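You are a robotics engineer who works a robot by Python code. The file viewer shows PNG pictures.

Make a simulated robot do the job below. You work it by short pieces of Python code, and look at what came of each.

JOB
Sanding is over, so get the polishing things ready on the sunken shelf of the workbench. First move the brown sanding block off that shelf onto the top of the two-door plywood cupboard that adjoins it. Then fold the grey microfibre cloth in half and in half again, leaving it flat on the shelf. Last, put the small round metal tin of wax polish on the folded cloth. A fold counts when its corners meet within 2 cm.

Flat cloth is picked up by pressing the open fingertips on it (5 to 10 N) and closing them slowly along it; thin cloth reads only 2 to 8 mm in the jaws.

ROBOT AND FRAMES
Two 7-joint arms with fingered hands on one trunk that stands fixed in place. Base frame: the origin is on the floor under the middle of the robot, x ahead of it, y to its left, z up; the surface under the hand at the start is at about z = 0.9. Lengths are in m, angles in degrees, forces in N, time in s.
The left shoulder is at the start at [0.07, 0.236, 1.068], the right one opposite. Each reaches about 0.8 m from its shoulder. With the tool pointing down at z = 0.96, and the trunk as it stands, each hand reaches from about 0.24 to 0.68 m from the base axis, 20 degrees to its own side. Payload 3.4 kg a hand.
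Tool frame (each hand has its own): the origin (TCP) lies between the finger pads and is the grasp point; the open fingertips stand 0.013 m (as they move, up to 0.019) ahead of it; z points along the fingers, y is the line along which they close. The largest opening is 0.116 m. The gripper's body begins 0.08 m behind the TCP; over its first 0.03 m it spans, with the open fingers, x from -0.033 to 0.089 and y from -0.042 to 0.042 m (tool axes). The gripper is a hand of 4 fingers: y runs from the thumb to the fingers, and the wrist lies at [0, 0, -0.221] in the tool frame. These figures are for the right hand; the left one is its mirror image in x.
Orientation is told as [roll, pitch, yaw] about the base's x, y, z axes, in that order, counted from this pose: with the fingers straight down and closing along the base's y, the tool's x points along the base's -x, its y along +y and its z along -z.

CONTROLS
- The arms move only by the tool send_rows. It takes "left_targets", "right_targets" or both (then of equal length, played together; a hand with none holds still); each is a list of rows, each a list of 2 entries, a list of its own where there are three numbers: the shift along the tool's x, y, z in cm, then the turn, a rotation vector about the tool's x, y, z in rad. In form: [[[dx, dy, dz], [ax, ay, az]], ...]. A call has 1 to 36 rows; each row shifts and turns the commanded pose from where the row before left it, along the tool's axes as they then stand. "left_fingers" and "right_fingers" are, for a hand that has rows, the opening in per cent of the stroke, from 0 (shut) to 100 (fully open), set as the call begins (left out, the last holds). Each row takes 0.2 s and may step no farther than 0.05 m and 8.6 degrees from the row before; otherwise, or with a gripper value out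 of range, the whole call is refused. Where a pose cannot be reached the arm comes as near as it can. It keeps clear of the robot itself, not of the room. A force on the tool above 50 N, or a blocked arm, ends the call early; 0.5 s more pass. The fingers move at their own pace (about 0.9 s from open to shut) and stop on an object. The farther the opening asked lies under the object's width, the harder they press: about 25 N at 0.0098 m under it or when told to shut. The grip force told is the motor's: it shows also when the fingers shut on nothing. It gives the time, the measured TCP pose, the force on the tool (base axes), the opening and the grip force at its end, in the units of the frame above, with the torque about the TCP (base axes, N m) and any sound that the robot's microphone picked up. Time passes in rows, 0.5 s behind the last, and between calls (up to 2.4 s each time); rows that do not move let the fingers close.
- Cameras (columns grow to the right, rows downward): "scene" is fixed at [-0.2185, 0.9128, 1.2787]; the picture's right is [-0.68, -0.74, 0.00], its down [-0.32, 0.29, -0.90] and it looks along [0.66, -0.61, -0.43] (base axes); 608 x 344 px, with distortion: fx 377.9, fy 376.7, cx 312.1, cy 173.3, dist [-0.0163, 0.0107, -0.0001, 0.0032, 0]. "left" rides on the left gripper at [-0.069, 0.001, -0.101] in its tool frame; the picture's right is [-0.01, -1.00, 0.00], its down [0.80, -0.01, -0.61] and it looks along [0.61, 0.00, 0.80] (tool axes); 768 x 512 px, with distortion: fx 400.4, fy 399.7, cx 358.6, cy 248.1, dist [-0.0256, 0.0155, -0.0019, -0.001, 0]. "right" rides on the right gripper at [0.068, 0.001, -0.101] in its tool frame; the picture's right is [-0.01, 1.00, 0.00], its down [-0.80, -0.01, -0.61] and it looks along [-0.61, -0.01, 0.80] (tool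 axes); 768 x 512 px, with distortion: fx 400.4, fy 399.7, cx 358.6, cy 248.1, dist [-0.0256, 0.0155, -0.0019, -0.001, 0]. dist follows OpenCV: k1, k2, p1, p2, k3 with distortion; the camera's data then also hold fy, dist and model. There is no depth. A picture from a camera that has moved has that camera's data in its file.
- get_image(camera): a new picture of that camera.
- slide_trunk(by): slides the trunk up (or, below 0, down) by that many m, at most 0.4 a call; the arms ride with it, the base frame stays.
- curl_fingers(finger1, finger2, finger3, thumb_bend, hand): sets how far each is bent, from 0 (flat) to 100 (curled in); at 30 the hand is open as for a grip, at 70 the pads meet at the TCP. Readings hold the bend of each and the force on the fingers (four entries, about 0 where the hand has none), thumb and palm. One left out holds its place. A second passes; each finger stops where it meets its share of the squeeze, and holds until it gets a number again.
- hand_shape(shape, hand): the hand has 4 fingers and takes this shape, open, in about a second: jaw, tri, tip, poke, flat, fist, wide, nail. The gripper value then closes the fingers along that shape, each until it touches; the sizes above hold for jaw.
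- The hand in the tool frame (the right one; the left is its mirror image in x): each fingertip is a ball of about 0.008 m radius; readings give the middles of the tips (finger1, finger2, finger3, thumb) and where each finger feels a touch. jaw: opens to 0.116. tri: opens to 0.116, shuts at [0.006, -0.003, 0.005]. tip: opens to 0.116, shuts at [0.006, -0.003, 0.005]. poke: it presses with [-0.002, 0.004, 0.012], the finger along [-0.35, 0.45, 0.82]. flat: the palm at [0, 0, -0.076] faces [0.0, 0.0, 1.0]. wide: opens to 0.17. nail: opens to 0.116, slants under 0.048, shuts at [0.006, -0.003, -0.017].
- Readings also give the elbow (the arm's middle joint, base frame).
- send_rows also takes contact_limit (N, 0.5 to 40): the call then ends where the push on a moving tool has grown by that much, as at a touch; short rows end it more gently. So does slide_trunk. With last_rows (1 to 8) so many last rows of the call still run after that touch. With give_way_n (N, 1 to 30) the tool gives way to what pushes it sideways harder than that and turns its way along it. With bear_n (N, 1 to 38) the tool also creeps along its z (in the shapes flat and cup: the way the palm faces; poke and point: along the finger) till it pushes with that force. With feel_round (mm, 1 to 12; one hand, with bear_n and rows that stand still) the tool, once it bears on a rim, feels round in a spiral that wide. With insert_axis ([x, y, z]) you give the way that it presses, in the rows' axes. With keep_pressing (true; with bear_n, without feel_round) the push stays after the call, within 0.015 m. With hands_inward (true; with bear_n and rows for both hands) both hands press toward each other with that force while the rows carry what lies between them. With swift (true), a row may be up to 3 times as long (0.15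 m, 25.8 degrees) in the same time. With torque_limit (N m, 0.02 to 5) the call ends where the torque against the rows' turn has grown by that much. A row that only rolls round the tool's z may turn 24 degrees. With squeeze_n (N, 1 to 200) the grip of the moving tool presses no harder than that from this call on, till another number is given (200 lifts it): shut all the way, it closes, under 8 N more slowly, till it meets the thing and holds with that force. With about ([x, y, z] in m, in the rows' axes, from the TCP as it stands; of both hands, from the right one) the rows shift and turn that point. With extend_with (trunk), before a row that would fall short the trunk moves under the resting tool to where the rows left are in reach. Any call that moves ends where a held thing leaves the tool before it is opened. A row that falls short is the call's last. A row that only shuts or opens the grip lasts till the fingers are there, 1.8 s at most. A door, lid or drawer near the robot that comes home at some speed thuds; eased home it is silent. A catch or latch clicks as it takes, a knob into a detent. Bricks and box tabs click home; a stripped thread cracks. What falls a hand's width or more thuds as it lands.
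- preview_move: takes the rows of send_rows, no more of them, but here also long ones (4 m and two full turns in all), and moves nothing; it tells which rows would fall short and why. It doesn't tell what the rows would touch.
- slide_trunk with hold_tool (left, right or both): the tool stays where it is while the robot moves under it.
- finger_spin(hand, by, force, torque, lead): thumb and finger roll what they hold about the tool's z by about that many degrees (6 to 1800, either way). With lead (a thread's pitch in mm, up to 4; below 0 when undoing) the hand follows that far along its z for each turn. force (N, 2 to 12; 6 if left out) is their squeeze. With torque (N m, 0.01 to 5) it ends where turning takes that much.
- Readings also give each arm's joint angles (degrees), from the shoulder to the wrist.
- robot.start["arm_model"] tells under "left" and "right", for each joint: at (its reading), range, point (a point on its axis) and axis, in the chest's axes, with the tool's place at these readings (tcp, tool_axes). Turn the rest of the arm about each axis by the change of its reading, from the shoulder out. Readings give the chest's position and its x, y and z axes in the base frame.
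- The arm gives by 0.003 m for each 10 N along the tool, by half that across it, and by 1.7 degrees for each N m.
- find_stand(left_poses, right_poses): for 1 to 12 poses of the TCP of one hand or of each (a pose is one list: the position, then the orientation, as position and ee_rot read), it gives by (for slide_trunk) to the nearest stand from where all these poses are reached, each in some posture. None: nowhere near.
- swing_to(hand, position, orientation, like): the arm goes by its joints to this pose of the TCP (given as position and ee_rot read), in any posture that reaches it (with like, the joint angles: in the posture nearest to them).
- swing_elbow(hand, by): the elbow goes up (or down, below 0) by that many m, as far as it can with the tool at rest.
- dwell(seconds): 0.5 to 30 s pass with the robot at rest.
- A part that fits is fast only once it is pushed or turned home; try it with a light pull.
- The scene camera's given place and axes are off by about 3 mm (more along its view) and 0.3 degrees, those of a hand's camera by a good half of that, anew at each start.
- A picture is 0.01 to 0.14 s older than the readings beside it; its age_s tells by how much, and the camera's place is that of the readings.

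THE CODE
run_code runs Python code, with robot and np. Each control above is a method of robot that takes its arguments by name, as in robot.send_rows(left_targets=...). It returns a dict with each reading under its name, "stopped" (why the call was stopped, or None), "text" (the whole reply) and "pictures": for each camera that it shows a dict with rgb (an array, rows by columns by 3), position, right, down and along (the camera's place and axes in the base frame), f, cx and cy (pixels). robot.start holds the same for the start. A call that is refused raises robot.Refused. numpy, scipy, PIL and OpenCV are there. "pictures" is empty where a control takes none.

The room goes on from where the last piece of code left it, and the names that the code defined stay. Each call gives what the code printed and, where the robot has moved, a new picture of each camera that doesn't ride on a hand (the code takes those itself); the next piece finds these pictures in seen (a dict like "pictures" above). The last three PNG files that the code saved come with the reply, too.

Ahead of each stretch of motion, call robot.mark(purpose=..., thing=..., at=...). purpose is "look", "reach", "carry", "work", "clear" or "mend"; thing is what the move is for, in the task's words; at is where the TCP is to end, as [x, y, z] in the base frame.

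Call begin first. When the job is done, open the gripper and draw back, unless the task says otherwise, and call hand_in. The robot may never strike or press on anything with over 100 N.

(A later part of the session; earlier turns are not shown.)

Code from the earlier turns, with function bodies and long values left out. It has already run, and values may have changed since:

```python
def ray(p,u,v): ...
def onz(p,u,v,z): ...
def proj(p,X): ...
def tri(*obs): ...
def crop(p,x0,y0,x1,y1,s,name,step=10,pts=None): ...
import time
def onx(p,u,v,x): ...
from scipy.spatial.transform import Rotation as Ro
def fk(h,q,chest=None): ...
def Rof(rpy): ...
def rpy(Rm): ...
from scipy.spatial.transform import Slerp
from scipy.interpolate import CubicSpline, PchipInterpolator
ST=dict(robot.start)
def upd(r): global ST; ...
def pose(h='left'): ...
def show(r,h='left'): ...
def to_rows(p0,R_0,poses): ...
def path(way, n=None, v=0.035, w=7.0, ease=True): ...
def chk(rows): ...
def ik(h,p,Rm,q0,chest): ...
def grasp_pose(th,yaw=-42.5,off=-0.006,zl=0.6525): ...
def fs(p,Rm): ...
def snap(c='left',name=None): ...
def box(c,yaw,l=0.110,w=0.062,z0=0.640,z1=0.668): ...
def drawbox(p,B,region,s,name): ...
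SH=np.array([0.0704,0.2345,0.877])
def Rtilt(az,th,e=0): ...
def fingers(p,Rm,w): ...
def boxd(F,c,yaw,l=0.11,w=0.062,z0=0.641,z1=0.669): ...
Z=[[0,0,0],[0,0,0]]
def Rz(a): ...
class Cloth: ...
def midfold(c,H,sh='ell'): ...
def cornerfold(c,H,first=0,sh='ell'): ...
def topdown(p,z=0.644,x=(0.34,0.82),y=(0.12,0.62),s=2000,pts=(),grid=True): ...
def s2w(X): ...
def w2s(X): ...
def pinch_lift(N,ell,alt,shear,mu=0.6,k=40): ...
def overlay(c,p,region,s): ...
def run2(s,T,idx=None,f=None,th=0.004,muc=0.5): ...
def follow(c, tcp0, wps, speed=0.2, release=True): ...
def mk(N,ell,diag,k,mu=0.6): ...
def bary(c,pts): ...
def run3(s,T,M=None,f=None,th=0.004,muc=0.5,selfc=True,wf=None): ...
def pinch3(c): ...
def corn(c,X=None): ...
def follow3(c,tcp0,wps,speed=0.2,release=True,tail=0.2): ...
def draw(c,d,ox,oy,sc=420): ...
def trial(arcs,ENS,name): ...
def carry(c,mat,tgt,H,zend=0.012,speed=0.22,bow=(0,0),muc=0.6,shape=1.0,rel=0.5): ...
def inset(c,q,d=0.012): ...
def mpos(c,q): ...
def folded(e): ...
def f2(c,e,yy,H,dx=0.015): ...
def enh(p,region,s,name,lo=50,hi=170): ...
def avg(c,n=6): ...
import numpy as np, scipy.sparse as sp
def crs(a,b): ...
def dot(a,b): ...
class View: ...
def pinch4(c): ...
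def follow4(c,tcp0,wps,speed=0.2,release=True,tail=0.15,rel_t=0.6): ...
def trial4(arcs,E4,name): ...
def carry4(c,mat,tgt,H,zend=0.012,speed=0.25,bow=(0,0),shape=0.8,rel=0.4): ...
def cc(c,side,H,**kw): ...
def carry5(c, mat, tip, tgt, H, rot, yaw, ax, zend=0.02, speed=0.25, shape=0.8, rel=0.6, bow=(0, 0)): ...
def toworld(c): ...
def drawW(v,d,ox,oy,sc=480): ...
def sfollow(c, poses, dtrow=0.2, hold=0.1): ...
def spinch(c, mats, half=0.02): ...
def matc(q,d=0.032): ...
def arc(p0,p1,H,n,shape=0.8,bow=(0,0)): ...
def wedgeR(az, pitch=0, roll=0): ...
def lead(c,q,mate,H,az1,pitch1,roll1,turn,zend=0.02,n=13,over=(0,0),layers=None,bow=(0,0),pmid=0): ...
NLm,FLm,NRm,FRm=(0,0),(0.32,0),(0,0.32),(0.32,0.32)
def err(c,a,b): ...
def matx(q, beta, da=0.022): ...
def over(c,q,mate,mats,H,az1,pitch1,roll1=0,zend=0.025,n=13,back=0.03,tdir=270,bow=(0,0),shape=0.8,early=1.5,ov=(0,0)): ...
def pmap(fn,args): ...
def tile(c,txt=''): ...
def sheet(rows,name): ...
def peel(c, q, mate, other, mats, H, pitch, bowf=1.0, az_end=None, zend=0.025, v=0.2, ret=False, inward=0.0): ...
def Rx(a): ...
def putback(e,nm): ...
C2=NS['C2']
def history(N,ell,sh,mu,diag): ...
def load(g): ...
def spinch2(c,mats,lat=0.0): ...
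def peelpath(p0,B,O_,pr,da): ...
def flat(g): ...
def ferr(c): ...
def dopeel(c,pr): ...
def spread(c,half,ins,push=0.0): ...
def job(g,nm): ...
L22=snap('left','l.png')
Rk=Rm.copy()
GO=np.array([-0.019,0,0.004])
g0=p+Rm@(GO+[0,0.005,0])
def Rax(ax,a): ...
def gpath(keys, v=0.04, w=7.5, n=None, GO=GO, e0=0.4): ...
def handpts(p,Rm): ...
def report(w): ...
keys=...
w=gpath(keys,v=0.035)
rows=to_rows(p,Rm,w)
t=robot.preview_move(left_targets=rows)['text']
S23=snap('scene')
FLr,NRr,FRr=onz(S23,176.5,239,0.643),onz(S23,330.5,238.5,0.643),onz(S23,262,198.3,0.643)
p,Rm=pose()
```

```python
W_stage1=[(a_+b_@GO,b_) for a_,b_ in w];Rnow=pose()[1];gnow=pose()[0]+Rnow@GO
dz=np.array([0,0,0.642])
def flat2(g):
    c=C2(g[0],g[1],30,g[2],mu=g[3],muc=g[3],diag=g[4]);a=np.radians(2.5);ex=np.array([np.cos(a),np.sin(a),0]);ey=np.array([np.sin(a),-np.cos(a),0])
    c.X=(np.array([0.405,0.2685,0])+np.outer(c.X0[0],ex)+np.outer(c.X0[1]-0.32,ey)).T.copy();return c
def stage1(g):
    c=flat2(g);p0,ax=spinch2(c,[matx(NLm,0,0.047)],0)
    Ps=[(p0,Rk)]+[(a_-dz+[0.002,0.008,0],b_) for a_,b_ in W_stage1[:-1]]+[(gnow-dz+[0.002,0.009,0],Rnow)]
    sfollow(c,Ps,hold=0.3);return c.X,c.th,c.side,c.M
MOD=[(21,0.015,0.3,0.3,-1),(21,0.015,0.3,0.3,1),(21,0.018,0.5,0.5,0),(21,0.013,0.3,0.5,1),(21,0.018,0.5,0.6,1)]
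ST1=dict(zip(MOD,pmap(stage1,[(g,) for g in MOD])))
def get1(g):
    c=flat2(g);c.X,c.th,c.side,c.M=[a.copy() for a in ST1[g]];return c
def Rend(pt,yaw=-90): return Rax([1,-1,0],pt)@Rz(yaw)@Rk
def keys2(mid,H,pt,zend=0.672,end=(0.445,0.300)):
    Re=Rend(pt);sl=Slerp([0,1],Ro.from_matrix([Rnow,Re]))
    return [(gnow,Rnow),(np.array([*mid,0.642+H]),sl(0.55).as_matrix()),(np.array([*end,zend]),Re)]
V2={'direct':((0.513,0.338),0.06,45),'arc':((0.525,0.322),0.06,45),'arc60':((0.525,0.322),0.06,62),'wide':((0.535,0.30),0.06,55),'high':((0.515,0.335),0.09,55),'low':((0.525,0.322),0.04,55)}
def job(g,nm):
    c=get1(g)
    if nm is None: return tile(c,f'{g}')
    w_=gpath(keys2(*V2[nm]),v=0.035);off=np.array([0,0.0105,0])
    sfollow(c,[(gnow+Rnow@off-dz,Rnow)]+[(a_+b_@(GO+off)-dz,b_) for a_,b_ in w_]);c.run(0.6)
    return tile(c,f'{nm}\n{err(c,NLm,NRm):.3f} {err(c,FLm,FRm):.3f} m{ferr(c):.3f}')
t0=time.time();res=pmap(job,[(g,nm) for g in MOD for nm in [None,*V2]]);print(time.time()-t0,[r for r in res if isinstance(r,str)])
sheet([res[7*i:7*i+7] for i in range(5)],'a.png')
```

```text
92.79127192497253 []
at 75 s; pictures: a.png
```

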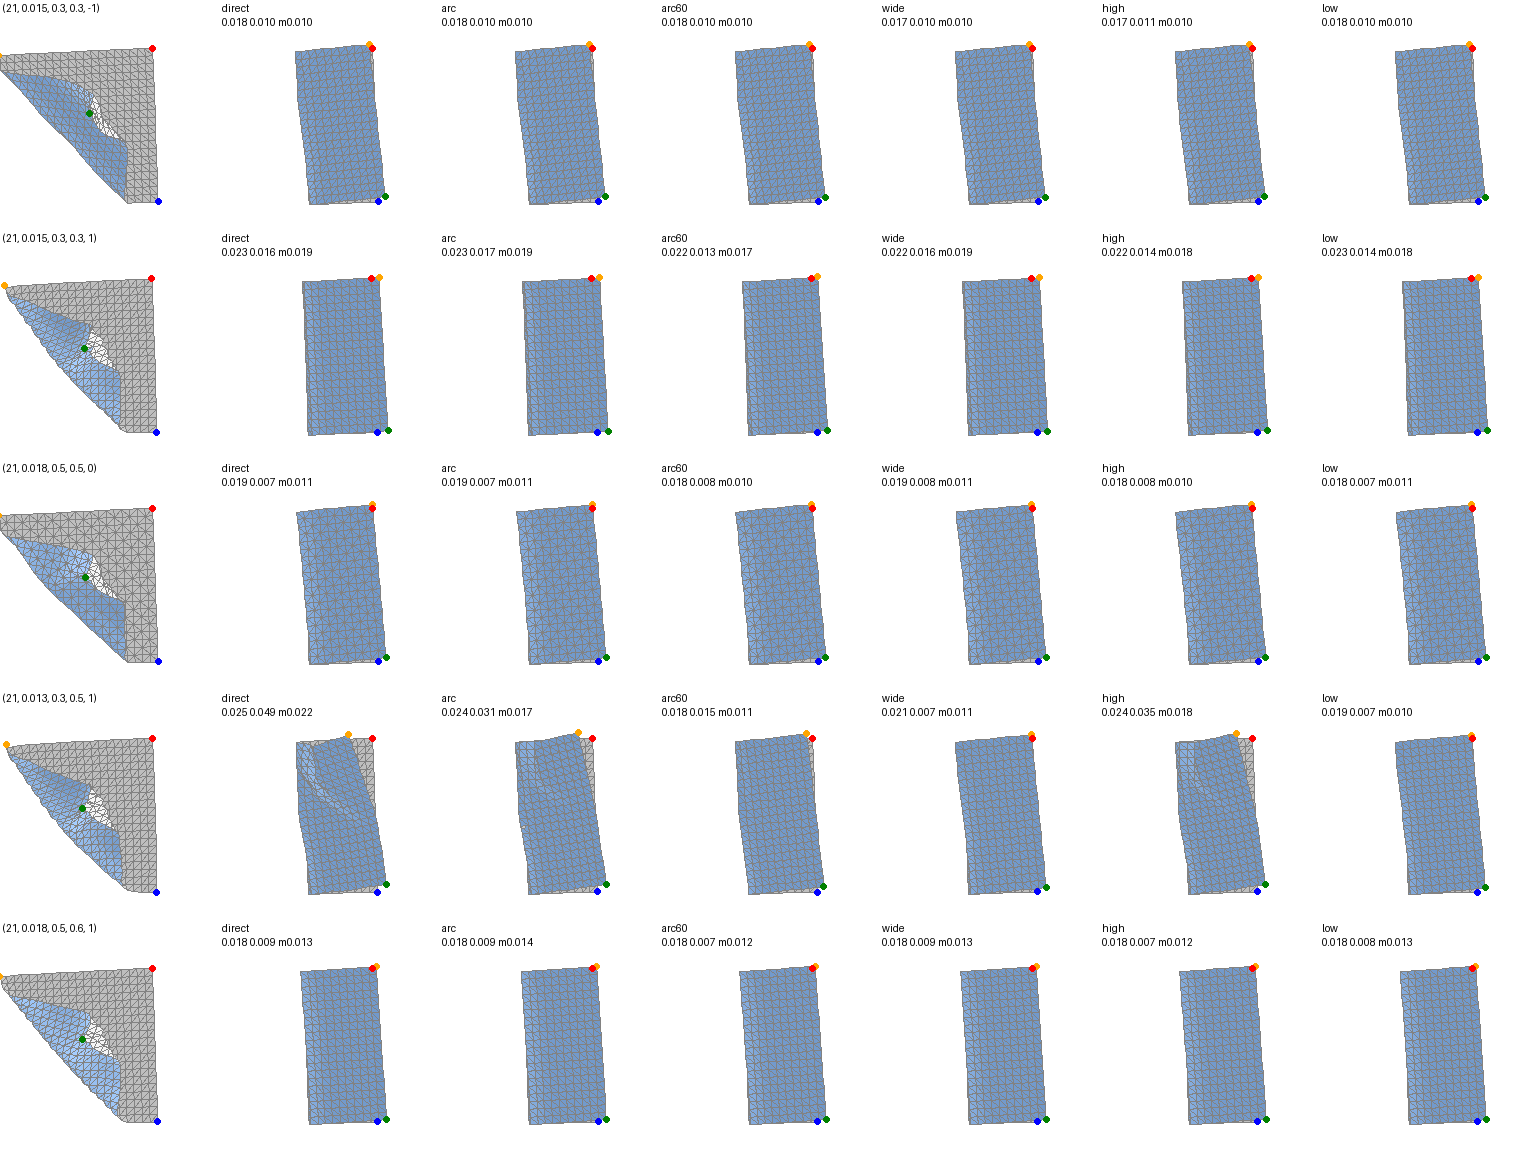

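```python
p,Rm=pose()
w=gpath(keys2((0.522,0.322),0.052,55,zend=0.678,end=(0.438,0.312)),v=0.03,w=7.5);report(w);rows=to_rows(p,Rm,w);print(chk(rows))
t=robot.preview_move(left_targets=rows)['text'];print(t);assert t.startswith('every'),t
assert min((handpts(*x)[:,2]-handpts(*x)[:,3]).min() for x in w)>0.648
robot.mark(purpose='work',thing='grey microfibre cloth, first fold',at=[float(x) for x in w[-1][0]])
show(robot.send_rows(left_targets=rows))
L24=snap('left','l.png');S24=snap('scene');crop(S24,200,160,370,290,6,'b.png');topdown(S24,y=(0.15,0.65)).save('a.png')
```

```text
[0.576 0.375 0.702] low 0.687 ymin 0.2 reach 0.535
[0.568 0.363 0.701] low 0.686 ymin 0.179 reach 0.516
[0.557 0.349 0.7  ] low 0.683 ymin 0.157 reach 0.494
[0.545 0.336 0.697] low 0.679 ymin 0.137 reach 0.468
[0.529 0.326 0.695] low 0.674 ymin 0.121 reach 0.438
[0.511 0.318 0.692] low 0.668 ymin 0.11 reach 0.406
[0.491 0.314 0.689] low 0.663 ymin 0.106 reach 0.372
[0.471 0.313 0.685] low 0.657 ymin 0.105 reach 0.339
[0.452 0.312 0.681] low 0.652 ymin 0.107 reach 0.31
[0.438 0.312 0.678] low 0.647 ymin 0.11 reach 0.288
(10, np.float64(2.03560668949992), np.float64(7.205612009447486))
every row is in reach
left fingertips at the last pose, as now bent (base frame): [[0.445, 0.32, 0.693], [0.408, 0.334, 0.685], [0.404, 0.33, 0.678], [0.438, 0.312, 0.679]]
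Traceback (most recent call last):
  File "code70", line 5, in <module>
    assert min((handpts(*x)[:,2]-handpts(*x)[:,3]).min() for x in w)>0.648
           ^^^^^^^^^^^^^^^^^^^^^^^^^^^^^^^^^^^^^^^^^^^^^^^^^^^^^^^^^^^^^^^
AssertionError
at 77 s; pictures: scene
```

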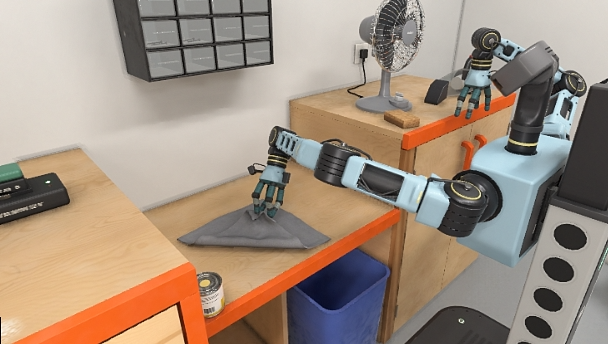

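```python
w=gpath(keys2((0.522,0.322),0.052,46,zend=0.680,end=(0.438,0.312)),v=0.03,w=7.5);report(w[-2:]);rows=to_rows(p,Rm,w);print(chk(rows))
t=robot.preview_move(left_targets=rows)['text'];assert t.startswith('every'),t
assert min((handpts(*x)[:,2]-handpts(*x)[:,3]).min() for x in w)>0.652
robot.mark(purpose='work',thing='grey microfibre cloth, first fold',at=[float(x) for x in w[-1][0]])
show(robot.send_rows(left_targets=rows))
L24=snap('left','l.png');S24=snap('scene');crop(S24,200,160,370,290,6,'b.png');topdown(S24,y=(0.15,0.65)).save('a.png')
```

```text
[0.452 0.312 0.683] low 0.661 ymin 0.123 reach 0.316
[0.438 0.312 0.68 ] low 0.658 ymin 0.126 reach 0.293
(10, np.float64(2.019002316601704), np.float64(7.052852947745596))
stopped: None t 80.2
   position [0.4212, 0.3205, 0.6862]
   ee_rot [46.9, 10.1, -33.3]
   contact_force [0.2, -0.3, -0.2]
   gripper_width 0.0
   grasp_force 20.4
   finger forces [0.0, 0.0, 0.1, 0.0, 0.0, 0.0]
   joint angles [122.4, 47.9, -132.4, 131.0, -113.6, 102.0, -49.8]
   elbow [0.2478, 0.4245, 0.9674]
   chest [0.0013, -0.0006, 0.8769]
  > left joints allow a turn about the tool's z of: [120.0, -230.0]
at 80 s; pictures: scene, l.png, b.png, a.png
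```

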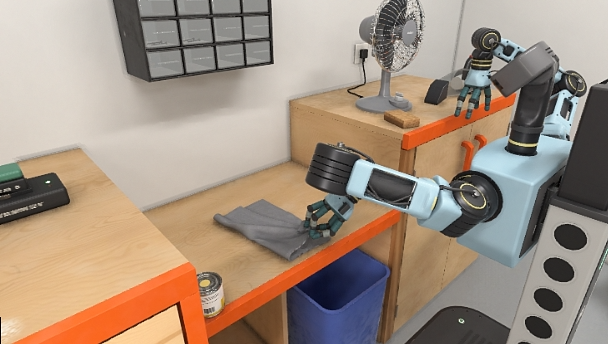

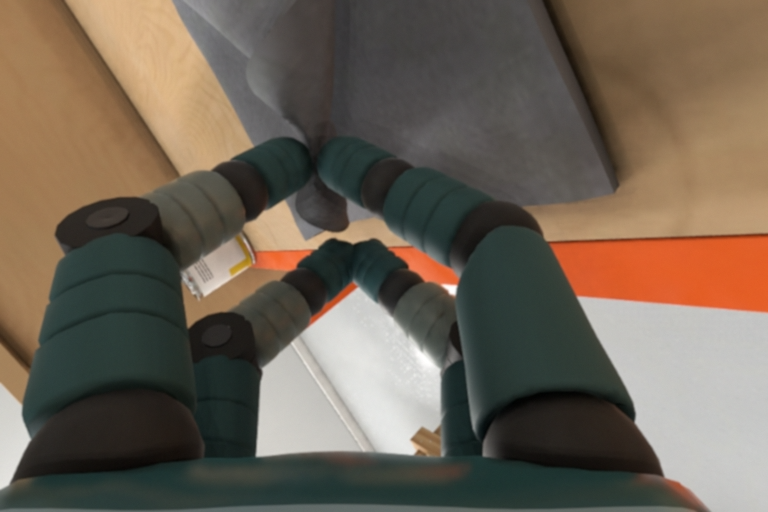

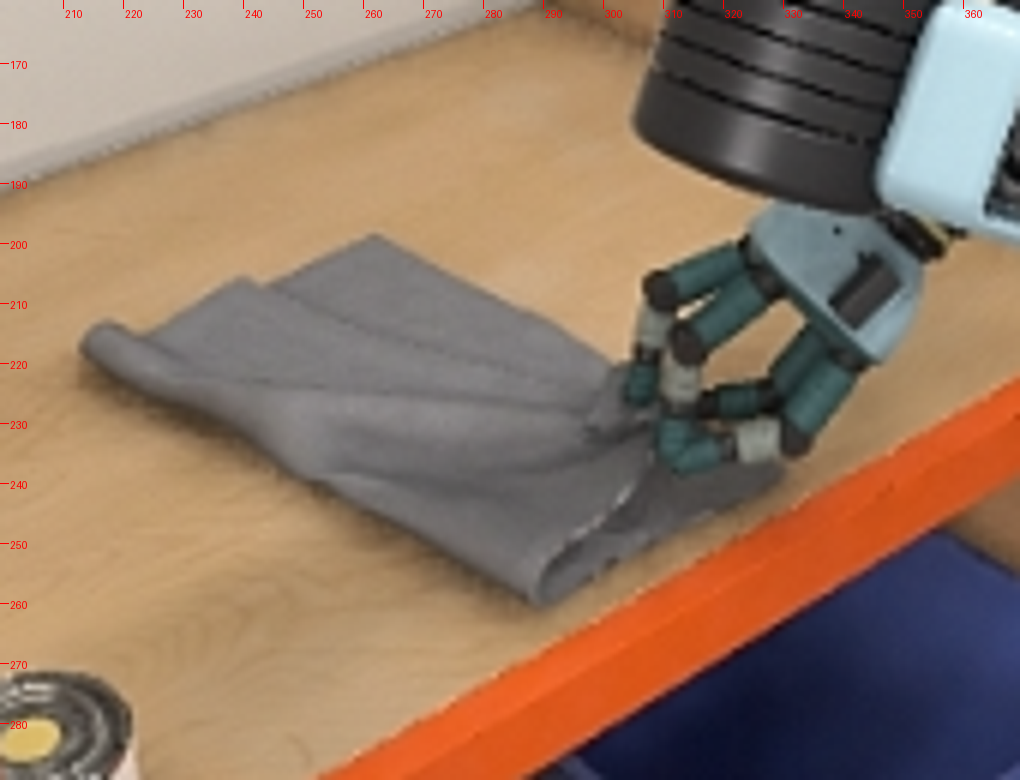

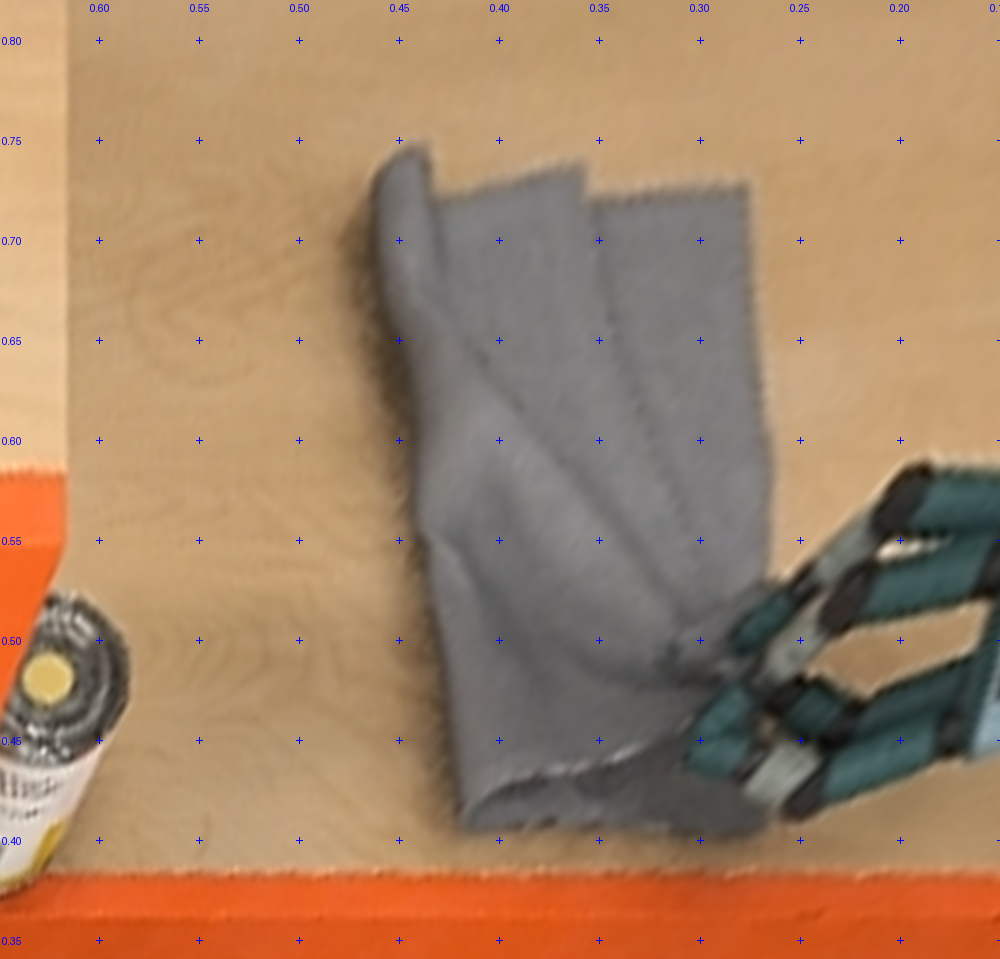

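```python
OFF=np.array([0,0.0105,0])
W_stage2=[(gnow+Rnow@OFF-dz,Rnow)]+[(a_+b_@(GO+OFF)-dz,b_) for a_,b_ in w]
p2,R2=pose();g2=p2+R2@GO;W_stage2[-1]=(g2+R2@OFF-dz,R2);print(g2,g2+R2@OFF)
def stage12(g,muc):
    c=flat2(g);c.muc=muc;p0,ax=spinch2(c,[matx(NLm,0,0.047)],0)
    sfollow(c,[(p0,Rk)]+[(a_-dz+[0.002,0.008,0],b_) for a_,b_ in W_stage1[:-1]]+[W_stage2[0]],hold=0.3);b1=c.pos([FLm])[0]
    sfollow(c,W_stage2,hold=0.4);q=c.pos([FLm,NRm,FRm])
    e=np.sqrt(((q[:,:2]-[[0.731,0.362],[0.403,0.267],[0.728,0.275]])**2).sum()+0.5*((b1[:2]-[0.701,0.596])**2).sum())
    return e,c.X,c.th,c.side,c.M
grid=[((21,ell,sh,mu,dg),muc) for ell in (0.011,0.014,0.017) for sh in (0.1,0.3) for mu,muc in ((0.5,0.5),(0.8,0.9)) for dg in (0,1,-1)]
t0=time.time();R12=dict(zip(grid,pmap(stage12,grid)));print(time.time()-t0)
def get2(k):
    c=flat2(k[0]);c.muc=k[1];c.X,c.th,c.side,c.M=[a.copy() for a in R12[k][1:]];return c
rk=sorted(grid,key=lambda k:R12[k][0])
tl=[tile(get2(k),f'{k}\n{R12[k][0]:.3f}') for k in rk[:18]]
sheet([tl[6*i:6*i+6] for i in range(3)],'a.png')
```

```text
[0.438  0.3129 0.6802] [0.4431 0.3182 0.6877]
205.09994292259216
at 80 s; pictures: a.png
```

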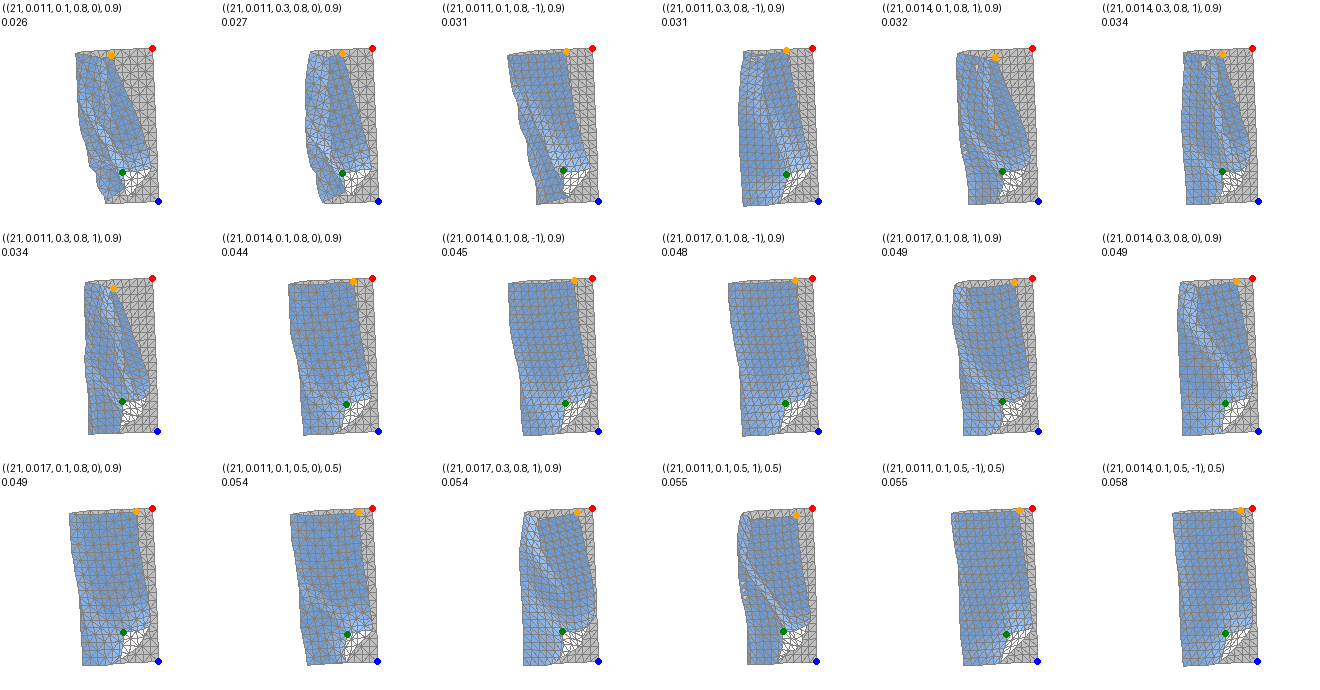

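```python
MK=[rk[i] for i in (2,3,4,7,10,11)]
E_=np.array([0.436,0.313,0.676])
CV={'rel':[],
 'up.12':[((0.44,0.32,0.76),0),(E_,0)],
 'up out':[((0.44,0.27,0.75),0),(E_,0)],
 'y-.07':[((0.45,0.24,0.69),0),(E_,0)],
 'far':[((0.54,0.25,0.69),25),((0.49,0.26,0.685),10),(E_,0)],
 'far2':[((0.53,0.29,0.695),30),((0.57,0.22,0.69),35),((0.50,0.25,0.685),15),(E_,0)],
 'yaw':[((0.45,0.30,0.675),-40),(E_,0)],
 'x-':[((0.39,0.29,0.69),0),(E_,0)]}
def corr(k,wp,v=0.035):
    c=get2(k)
    if wp:
        w_=gpath([(g2,R2)]+[(np.array(a_),Rz(y_)@R2) for a_,y_ in wp],v=v,w=8)
        sfollow(c,[W_stage2[-1]]+[(a_+b_@(GO+OFF)-dz,b_) for a_,b_ in w_])
    c.run(0.6);return c
def job(k,nm):
    c=corr(k,CV[nm]);return tile(c,f'{k[0]} {nm}\n{err(c,NLm,NRm):.3f} {err(c,FLm,FRm):.3f} m{ferr(c):.3f}')
t0=time.time();res=pmap(job,[(k,nm) for k in MK for nm in CV]);print(time.time()-t0,[r for r in res if isinstance(r,str)])
sheet([res[8*i:8*i+8] for i in range(6)],'a.png')
```

```text
114.56437921524048 []
at 80 s; pictures: a.png
```

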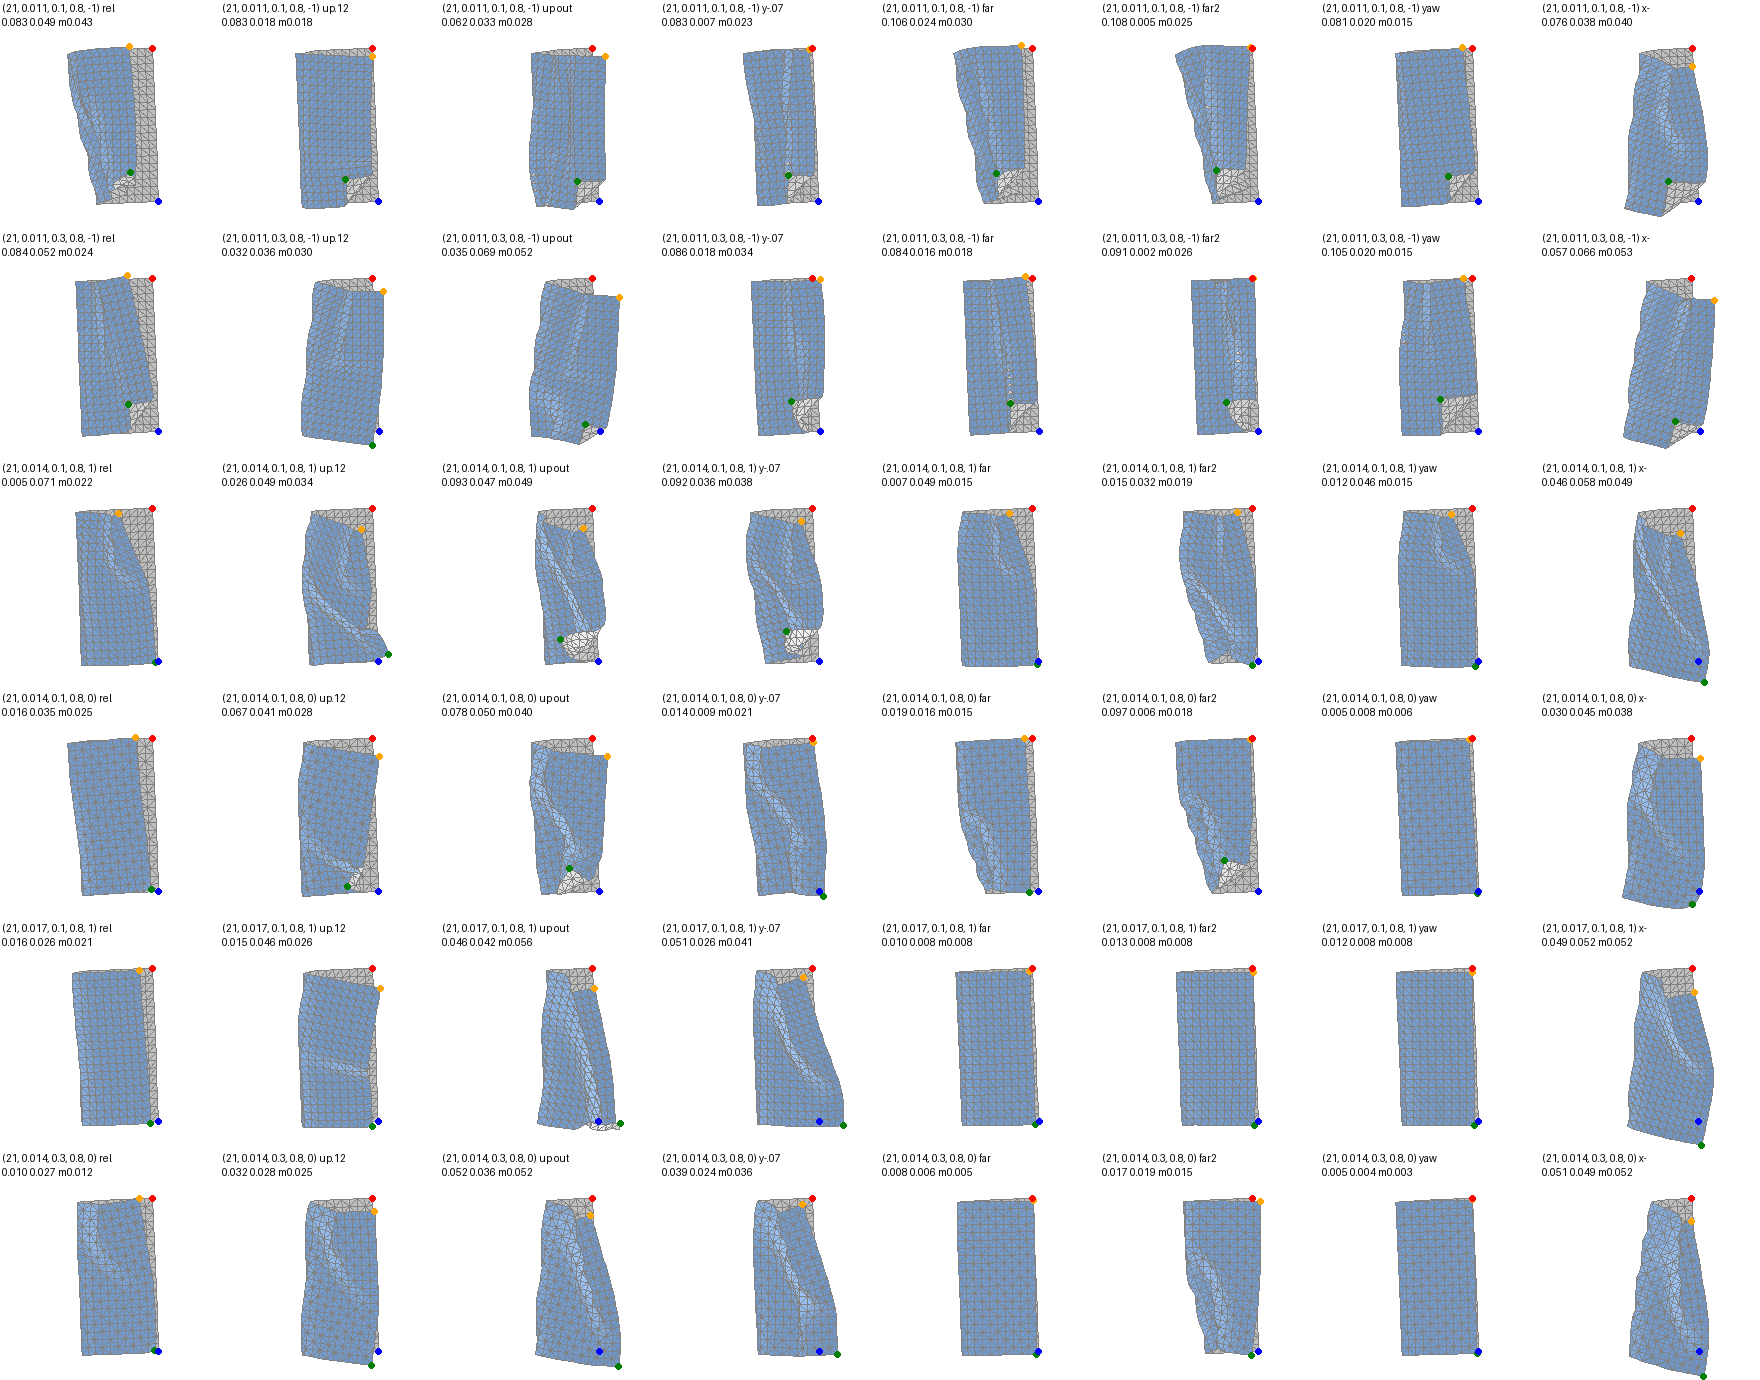

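```python
def Rq(yaw,pt): return Rz(yaw)@Rend(pt)
CV={'noyaw':[((0.455,0.295,0.672),0,46),(E_,0,46)],
 'y-40 p30':[((0.455,0.30,0.668),-40,30),(E_,0,46)],
 'y-60 p25':[((0.46,0.295,0.666),-60,25),(E_,-10,46)],
 'y-40 stay':[((0.455,0.30,0.668),-35,35),(E_,-35,40)],
 'far y-30':[((0.50,0.27,0.675),-30,40),(E_,-10,46)],
 'far y-50':[((0.52,0.26,0.675),-20,40),((0.48,0.28,0.67),-50,35),(E_,-10,46)],
 'far low':[((0.54,0.26,0.672),5,40),((0.49,0.275,0.672),-15,40),(E_,0,46)]}
def corr(k,wp,v=0.03):
    c=get2(k)
    w_=gpath([(g2,R2)]+[(np.array(a_),Rq(y_,pt)) for a_,y_,pt in wp],v=v,w=8)
    sfollow(c,[W_stage2[-1]]+[(a_+b_@(GO+OFF)-dz,b_) for a_,b_ in w_]);c.run(0.6);return c
for nm,wp in CV.items():
    w_=gpath([(g2,R2)]+[(np.array(a_),Rq(y_,pt)) for a_,y_,pt in wp],v=0.03,w=7)
    print(nm,len(w_),min((handpts(*x)[:,2]-handpts(*x)[:,3]).min() for x in w_).round(3),min(np.linalg.norm(a_-0.2214*b_[:,2]-SH) for a_,b_ in w_).round(3),robot.preview_move(left_targets=to_rows(p2,R2,w_))['text'][:110].split('\n')[0])
t0=time.time();res=pmap(job,[(k,nm) for k in MK for nm in CV]);print(time.time()-t0,[r for r in res if isinstance(r,str)])
sheet([res[7*i:7*i+7] for i in range(6)],'a.png')
```

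```text
noyaw 3 0.65 0.291 every row is in reach
y-40 p30 15 0.654 0.276 every row is in reach
y-60 p25 21 0.653 0.261 every row is in reach
y-40 stay 8 0.653 0.235 every row is in reach
far y-30 9 0.654 0.266 every row is in reach
far y-50 17 0.653 0.254 every row is in reach
far low 11 0.654 0.291 every row is in reach
130.0945007801056 []
at 80 s; pictures: scene, a.png
```

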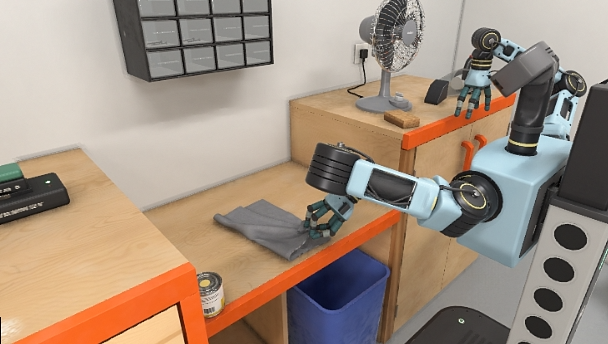

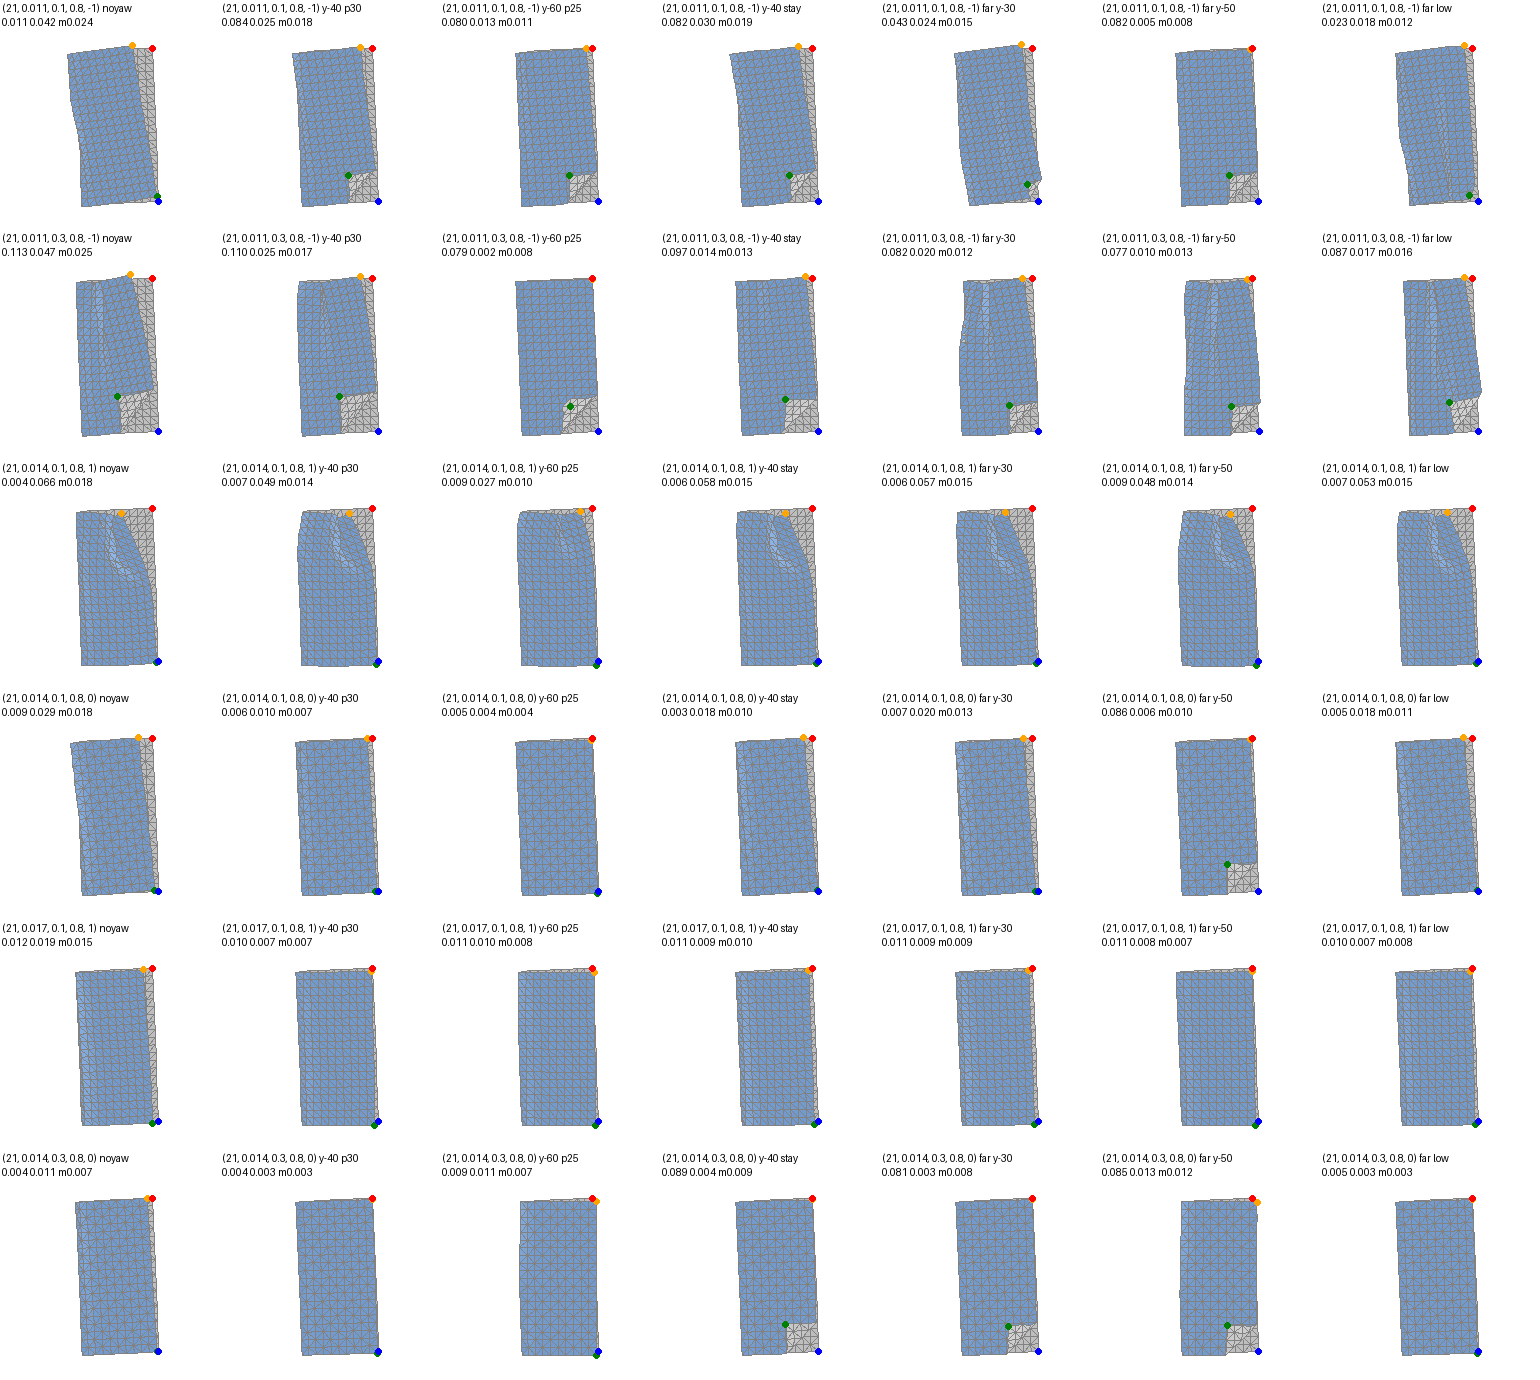

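```python
p,Rm=pose()
w=gpath([(g2,R2),(np.array([0.46,0.295,0.668]),Rq(-60,25))],v=0.03,w=7.5,e0=0.25);report(w[::3]);rows=to_rows(p,Rm,w);print(chk(rows))
t=robot.preview_move(left_targets=rows)['text'];assert t.startswith('every'),t
robot.mark(purpose='work',thing='grey microfibre cloth, first fold',at=[float(x) for x in w[-1][0]])
show(robot.send_rows(left_targets=rows));W_stage3=w
L25=snap('left','l.png');S25=snap('scene');crop(S25,200,160,370,290,6,'b.png');topdown(S25,y=(0.15,0.65)).save('a.png')
```

```text
[0.44  0.311 0.679] low 0.658 ymin 0.133 reach 0.287
[0.447 0.306 0.675] low 0.66 ymin 0.165 reach 0.271
[0.454 0.3   0.671] low 0.657 ymin 0.195 reach 0.273
[0.46  0.295 0.668] low 0.655 ymin 0.206 reach 0.293
(10, np.float64(0.4884586139360854), np.float64(7.085133995990754))
stopped: None t 82.8
   position [0.4604, 0.312, 0.675]
   ee_rot [26.1, 12.8, -97.7]
   contact_force [-0.4, -0.6, -0.3]
   gripper_width 0.0
   grasp_force 19.9
   finger forces [0.0, 0.1, 0.0, 0.1, 0.1, 0.0]
   joint angles [119.2, 78.7, -122.0, 131.7, -116.0, 74.0, -133.9]
   elbow [0.1447, 0.4995, 0.903]
   chest [0.001, -0.0002, 0.877]
  > left joints allow a turn about the tool's z of: [40.0, -300.0]
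at 83 s; pictures: scene, l.png, b.png, a.png
```

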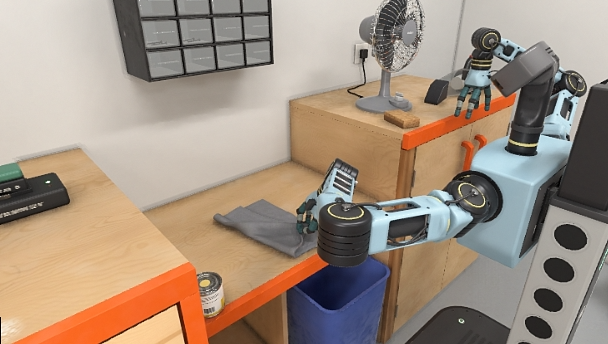

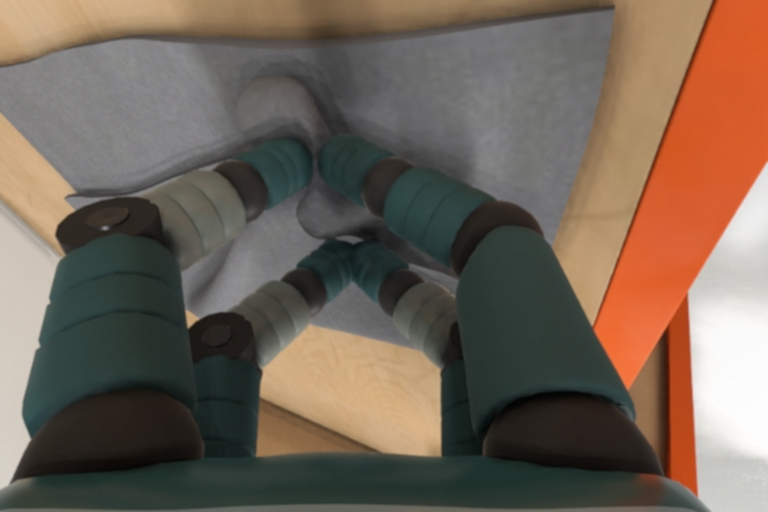

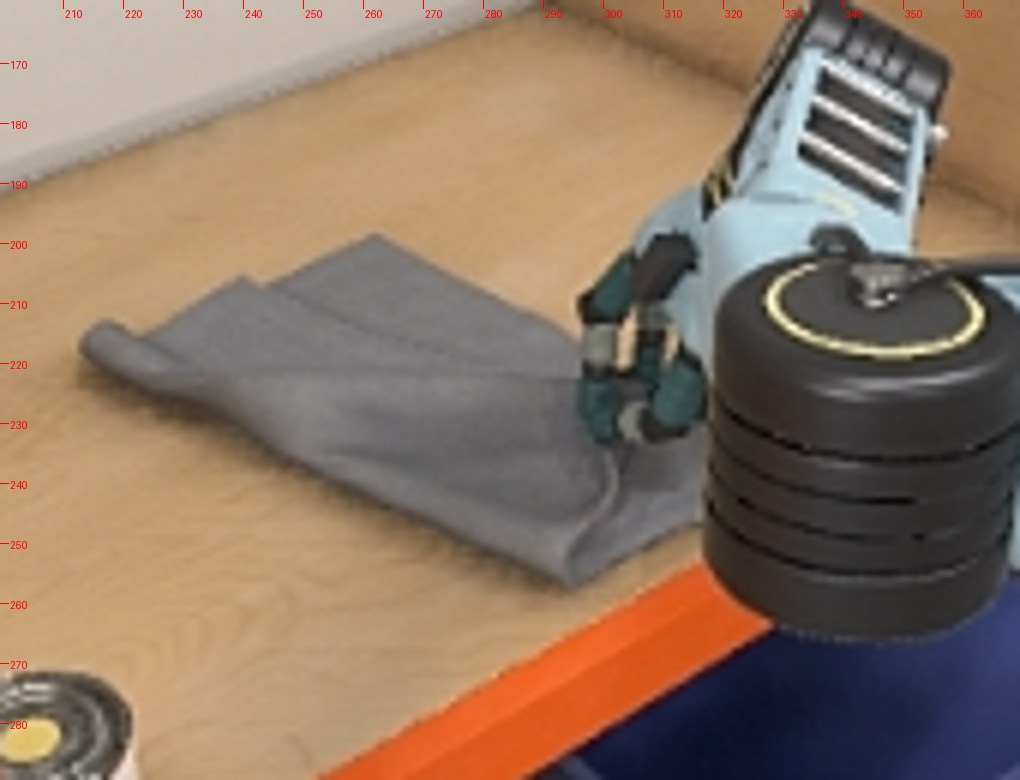

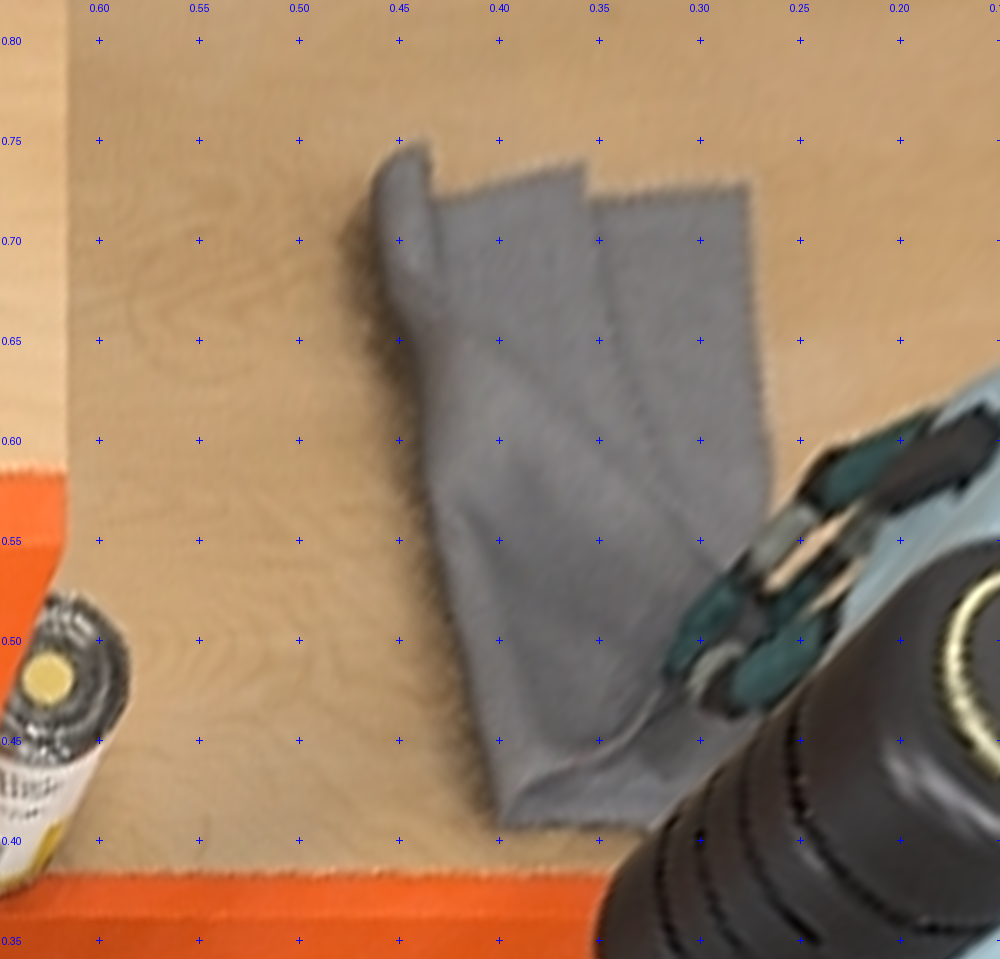

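```python
enh(L25,(0,30,260,330),4,'a.png',50,190);enh(S25,(205,190,275,230),16,'b.png',60,190)
print('B',tri((S25,239.5,205.6),(L25,65,198)))
print('FR',tri((S25,262,198.3),(L25,-12,70)),onz(S25,262,198.3,0.643))
print('NR',onz(L25,613,8,0.643),onz(L24,619,189,0.643))
print('lower far edge',onz(L25,2,113,0.643),onz(L25,70,185,0.643))
print('roll',tri((S25,216,213),(L25,186,305)))
print('right edge',[onz(L25,*uv,0.643).round(3) for uv in [(2,66),(130,37),(300,43),(450,28)]])
```

```text
B (array([0.7286, 0.3654, 0.6507]), [0.0002, 0.0002])
FR (array([0.7263, 0.2776, 0.6392]), [0.0055, 0.0055]) [0.7297 0.2748 0.643 ]
NR [0.4047 0.267  0.643 ] [0.4028 0.2693 0.643 ]
lower far edge [0.7308 0.3026 0.643 ] [0.726  0.3591 0.643 ]
roll (array([0.6861, 0.4713, 0.6667]), [0.0161, 0.0161])
right edge [array([0.681, 0.274, 0.643]), array([0.564, 0.265, 0.643]), array([0.486, 0.271, 0.643]), array([0.439, 0.269, 0.643])]
at 83 s; pictures: a.png, b.png
```

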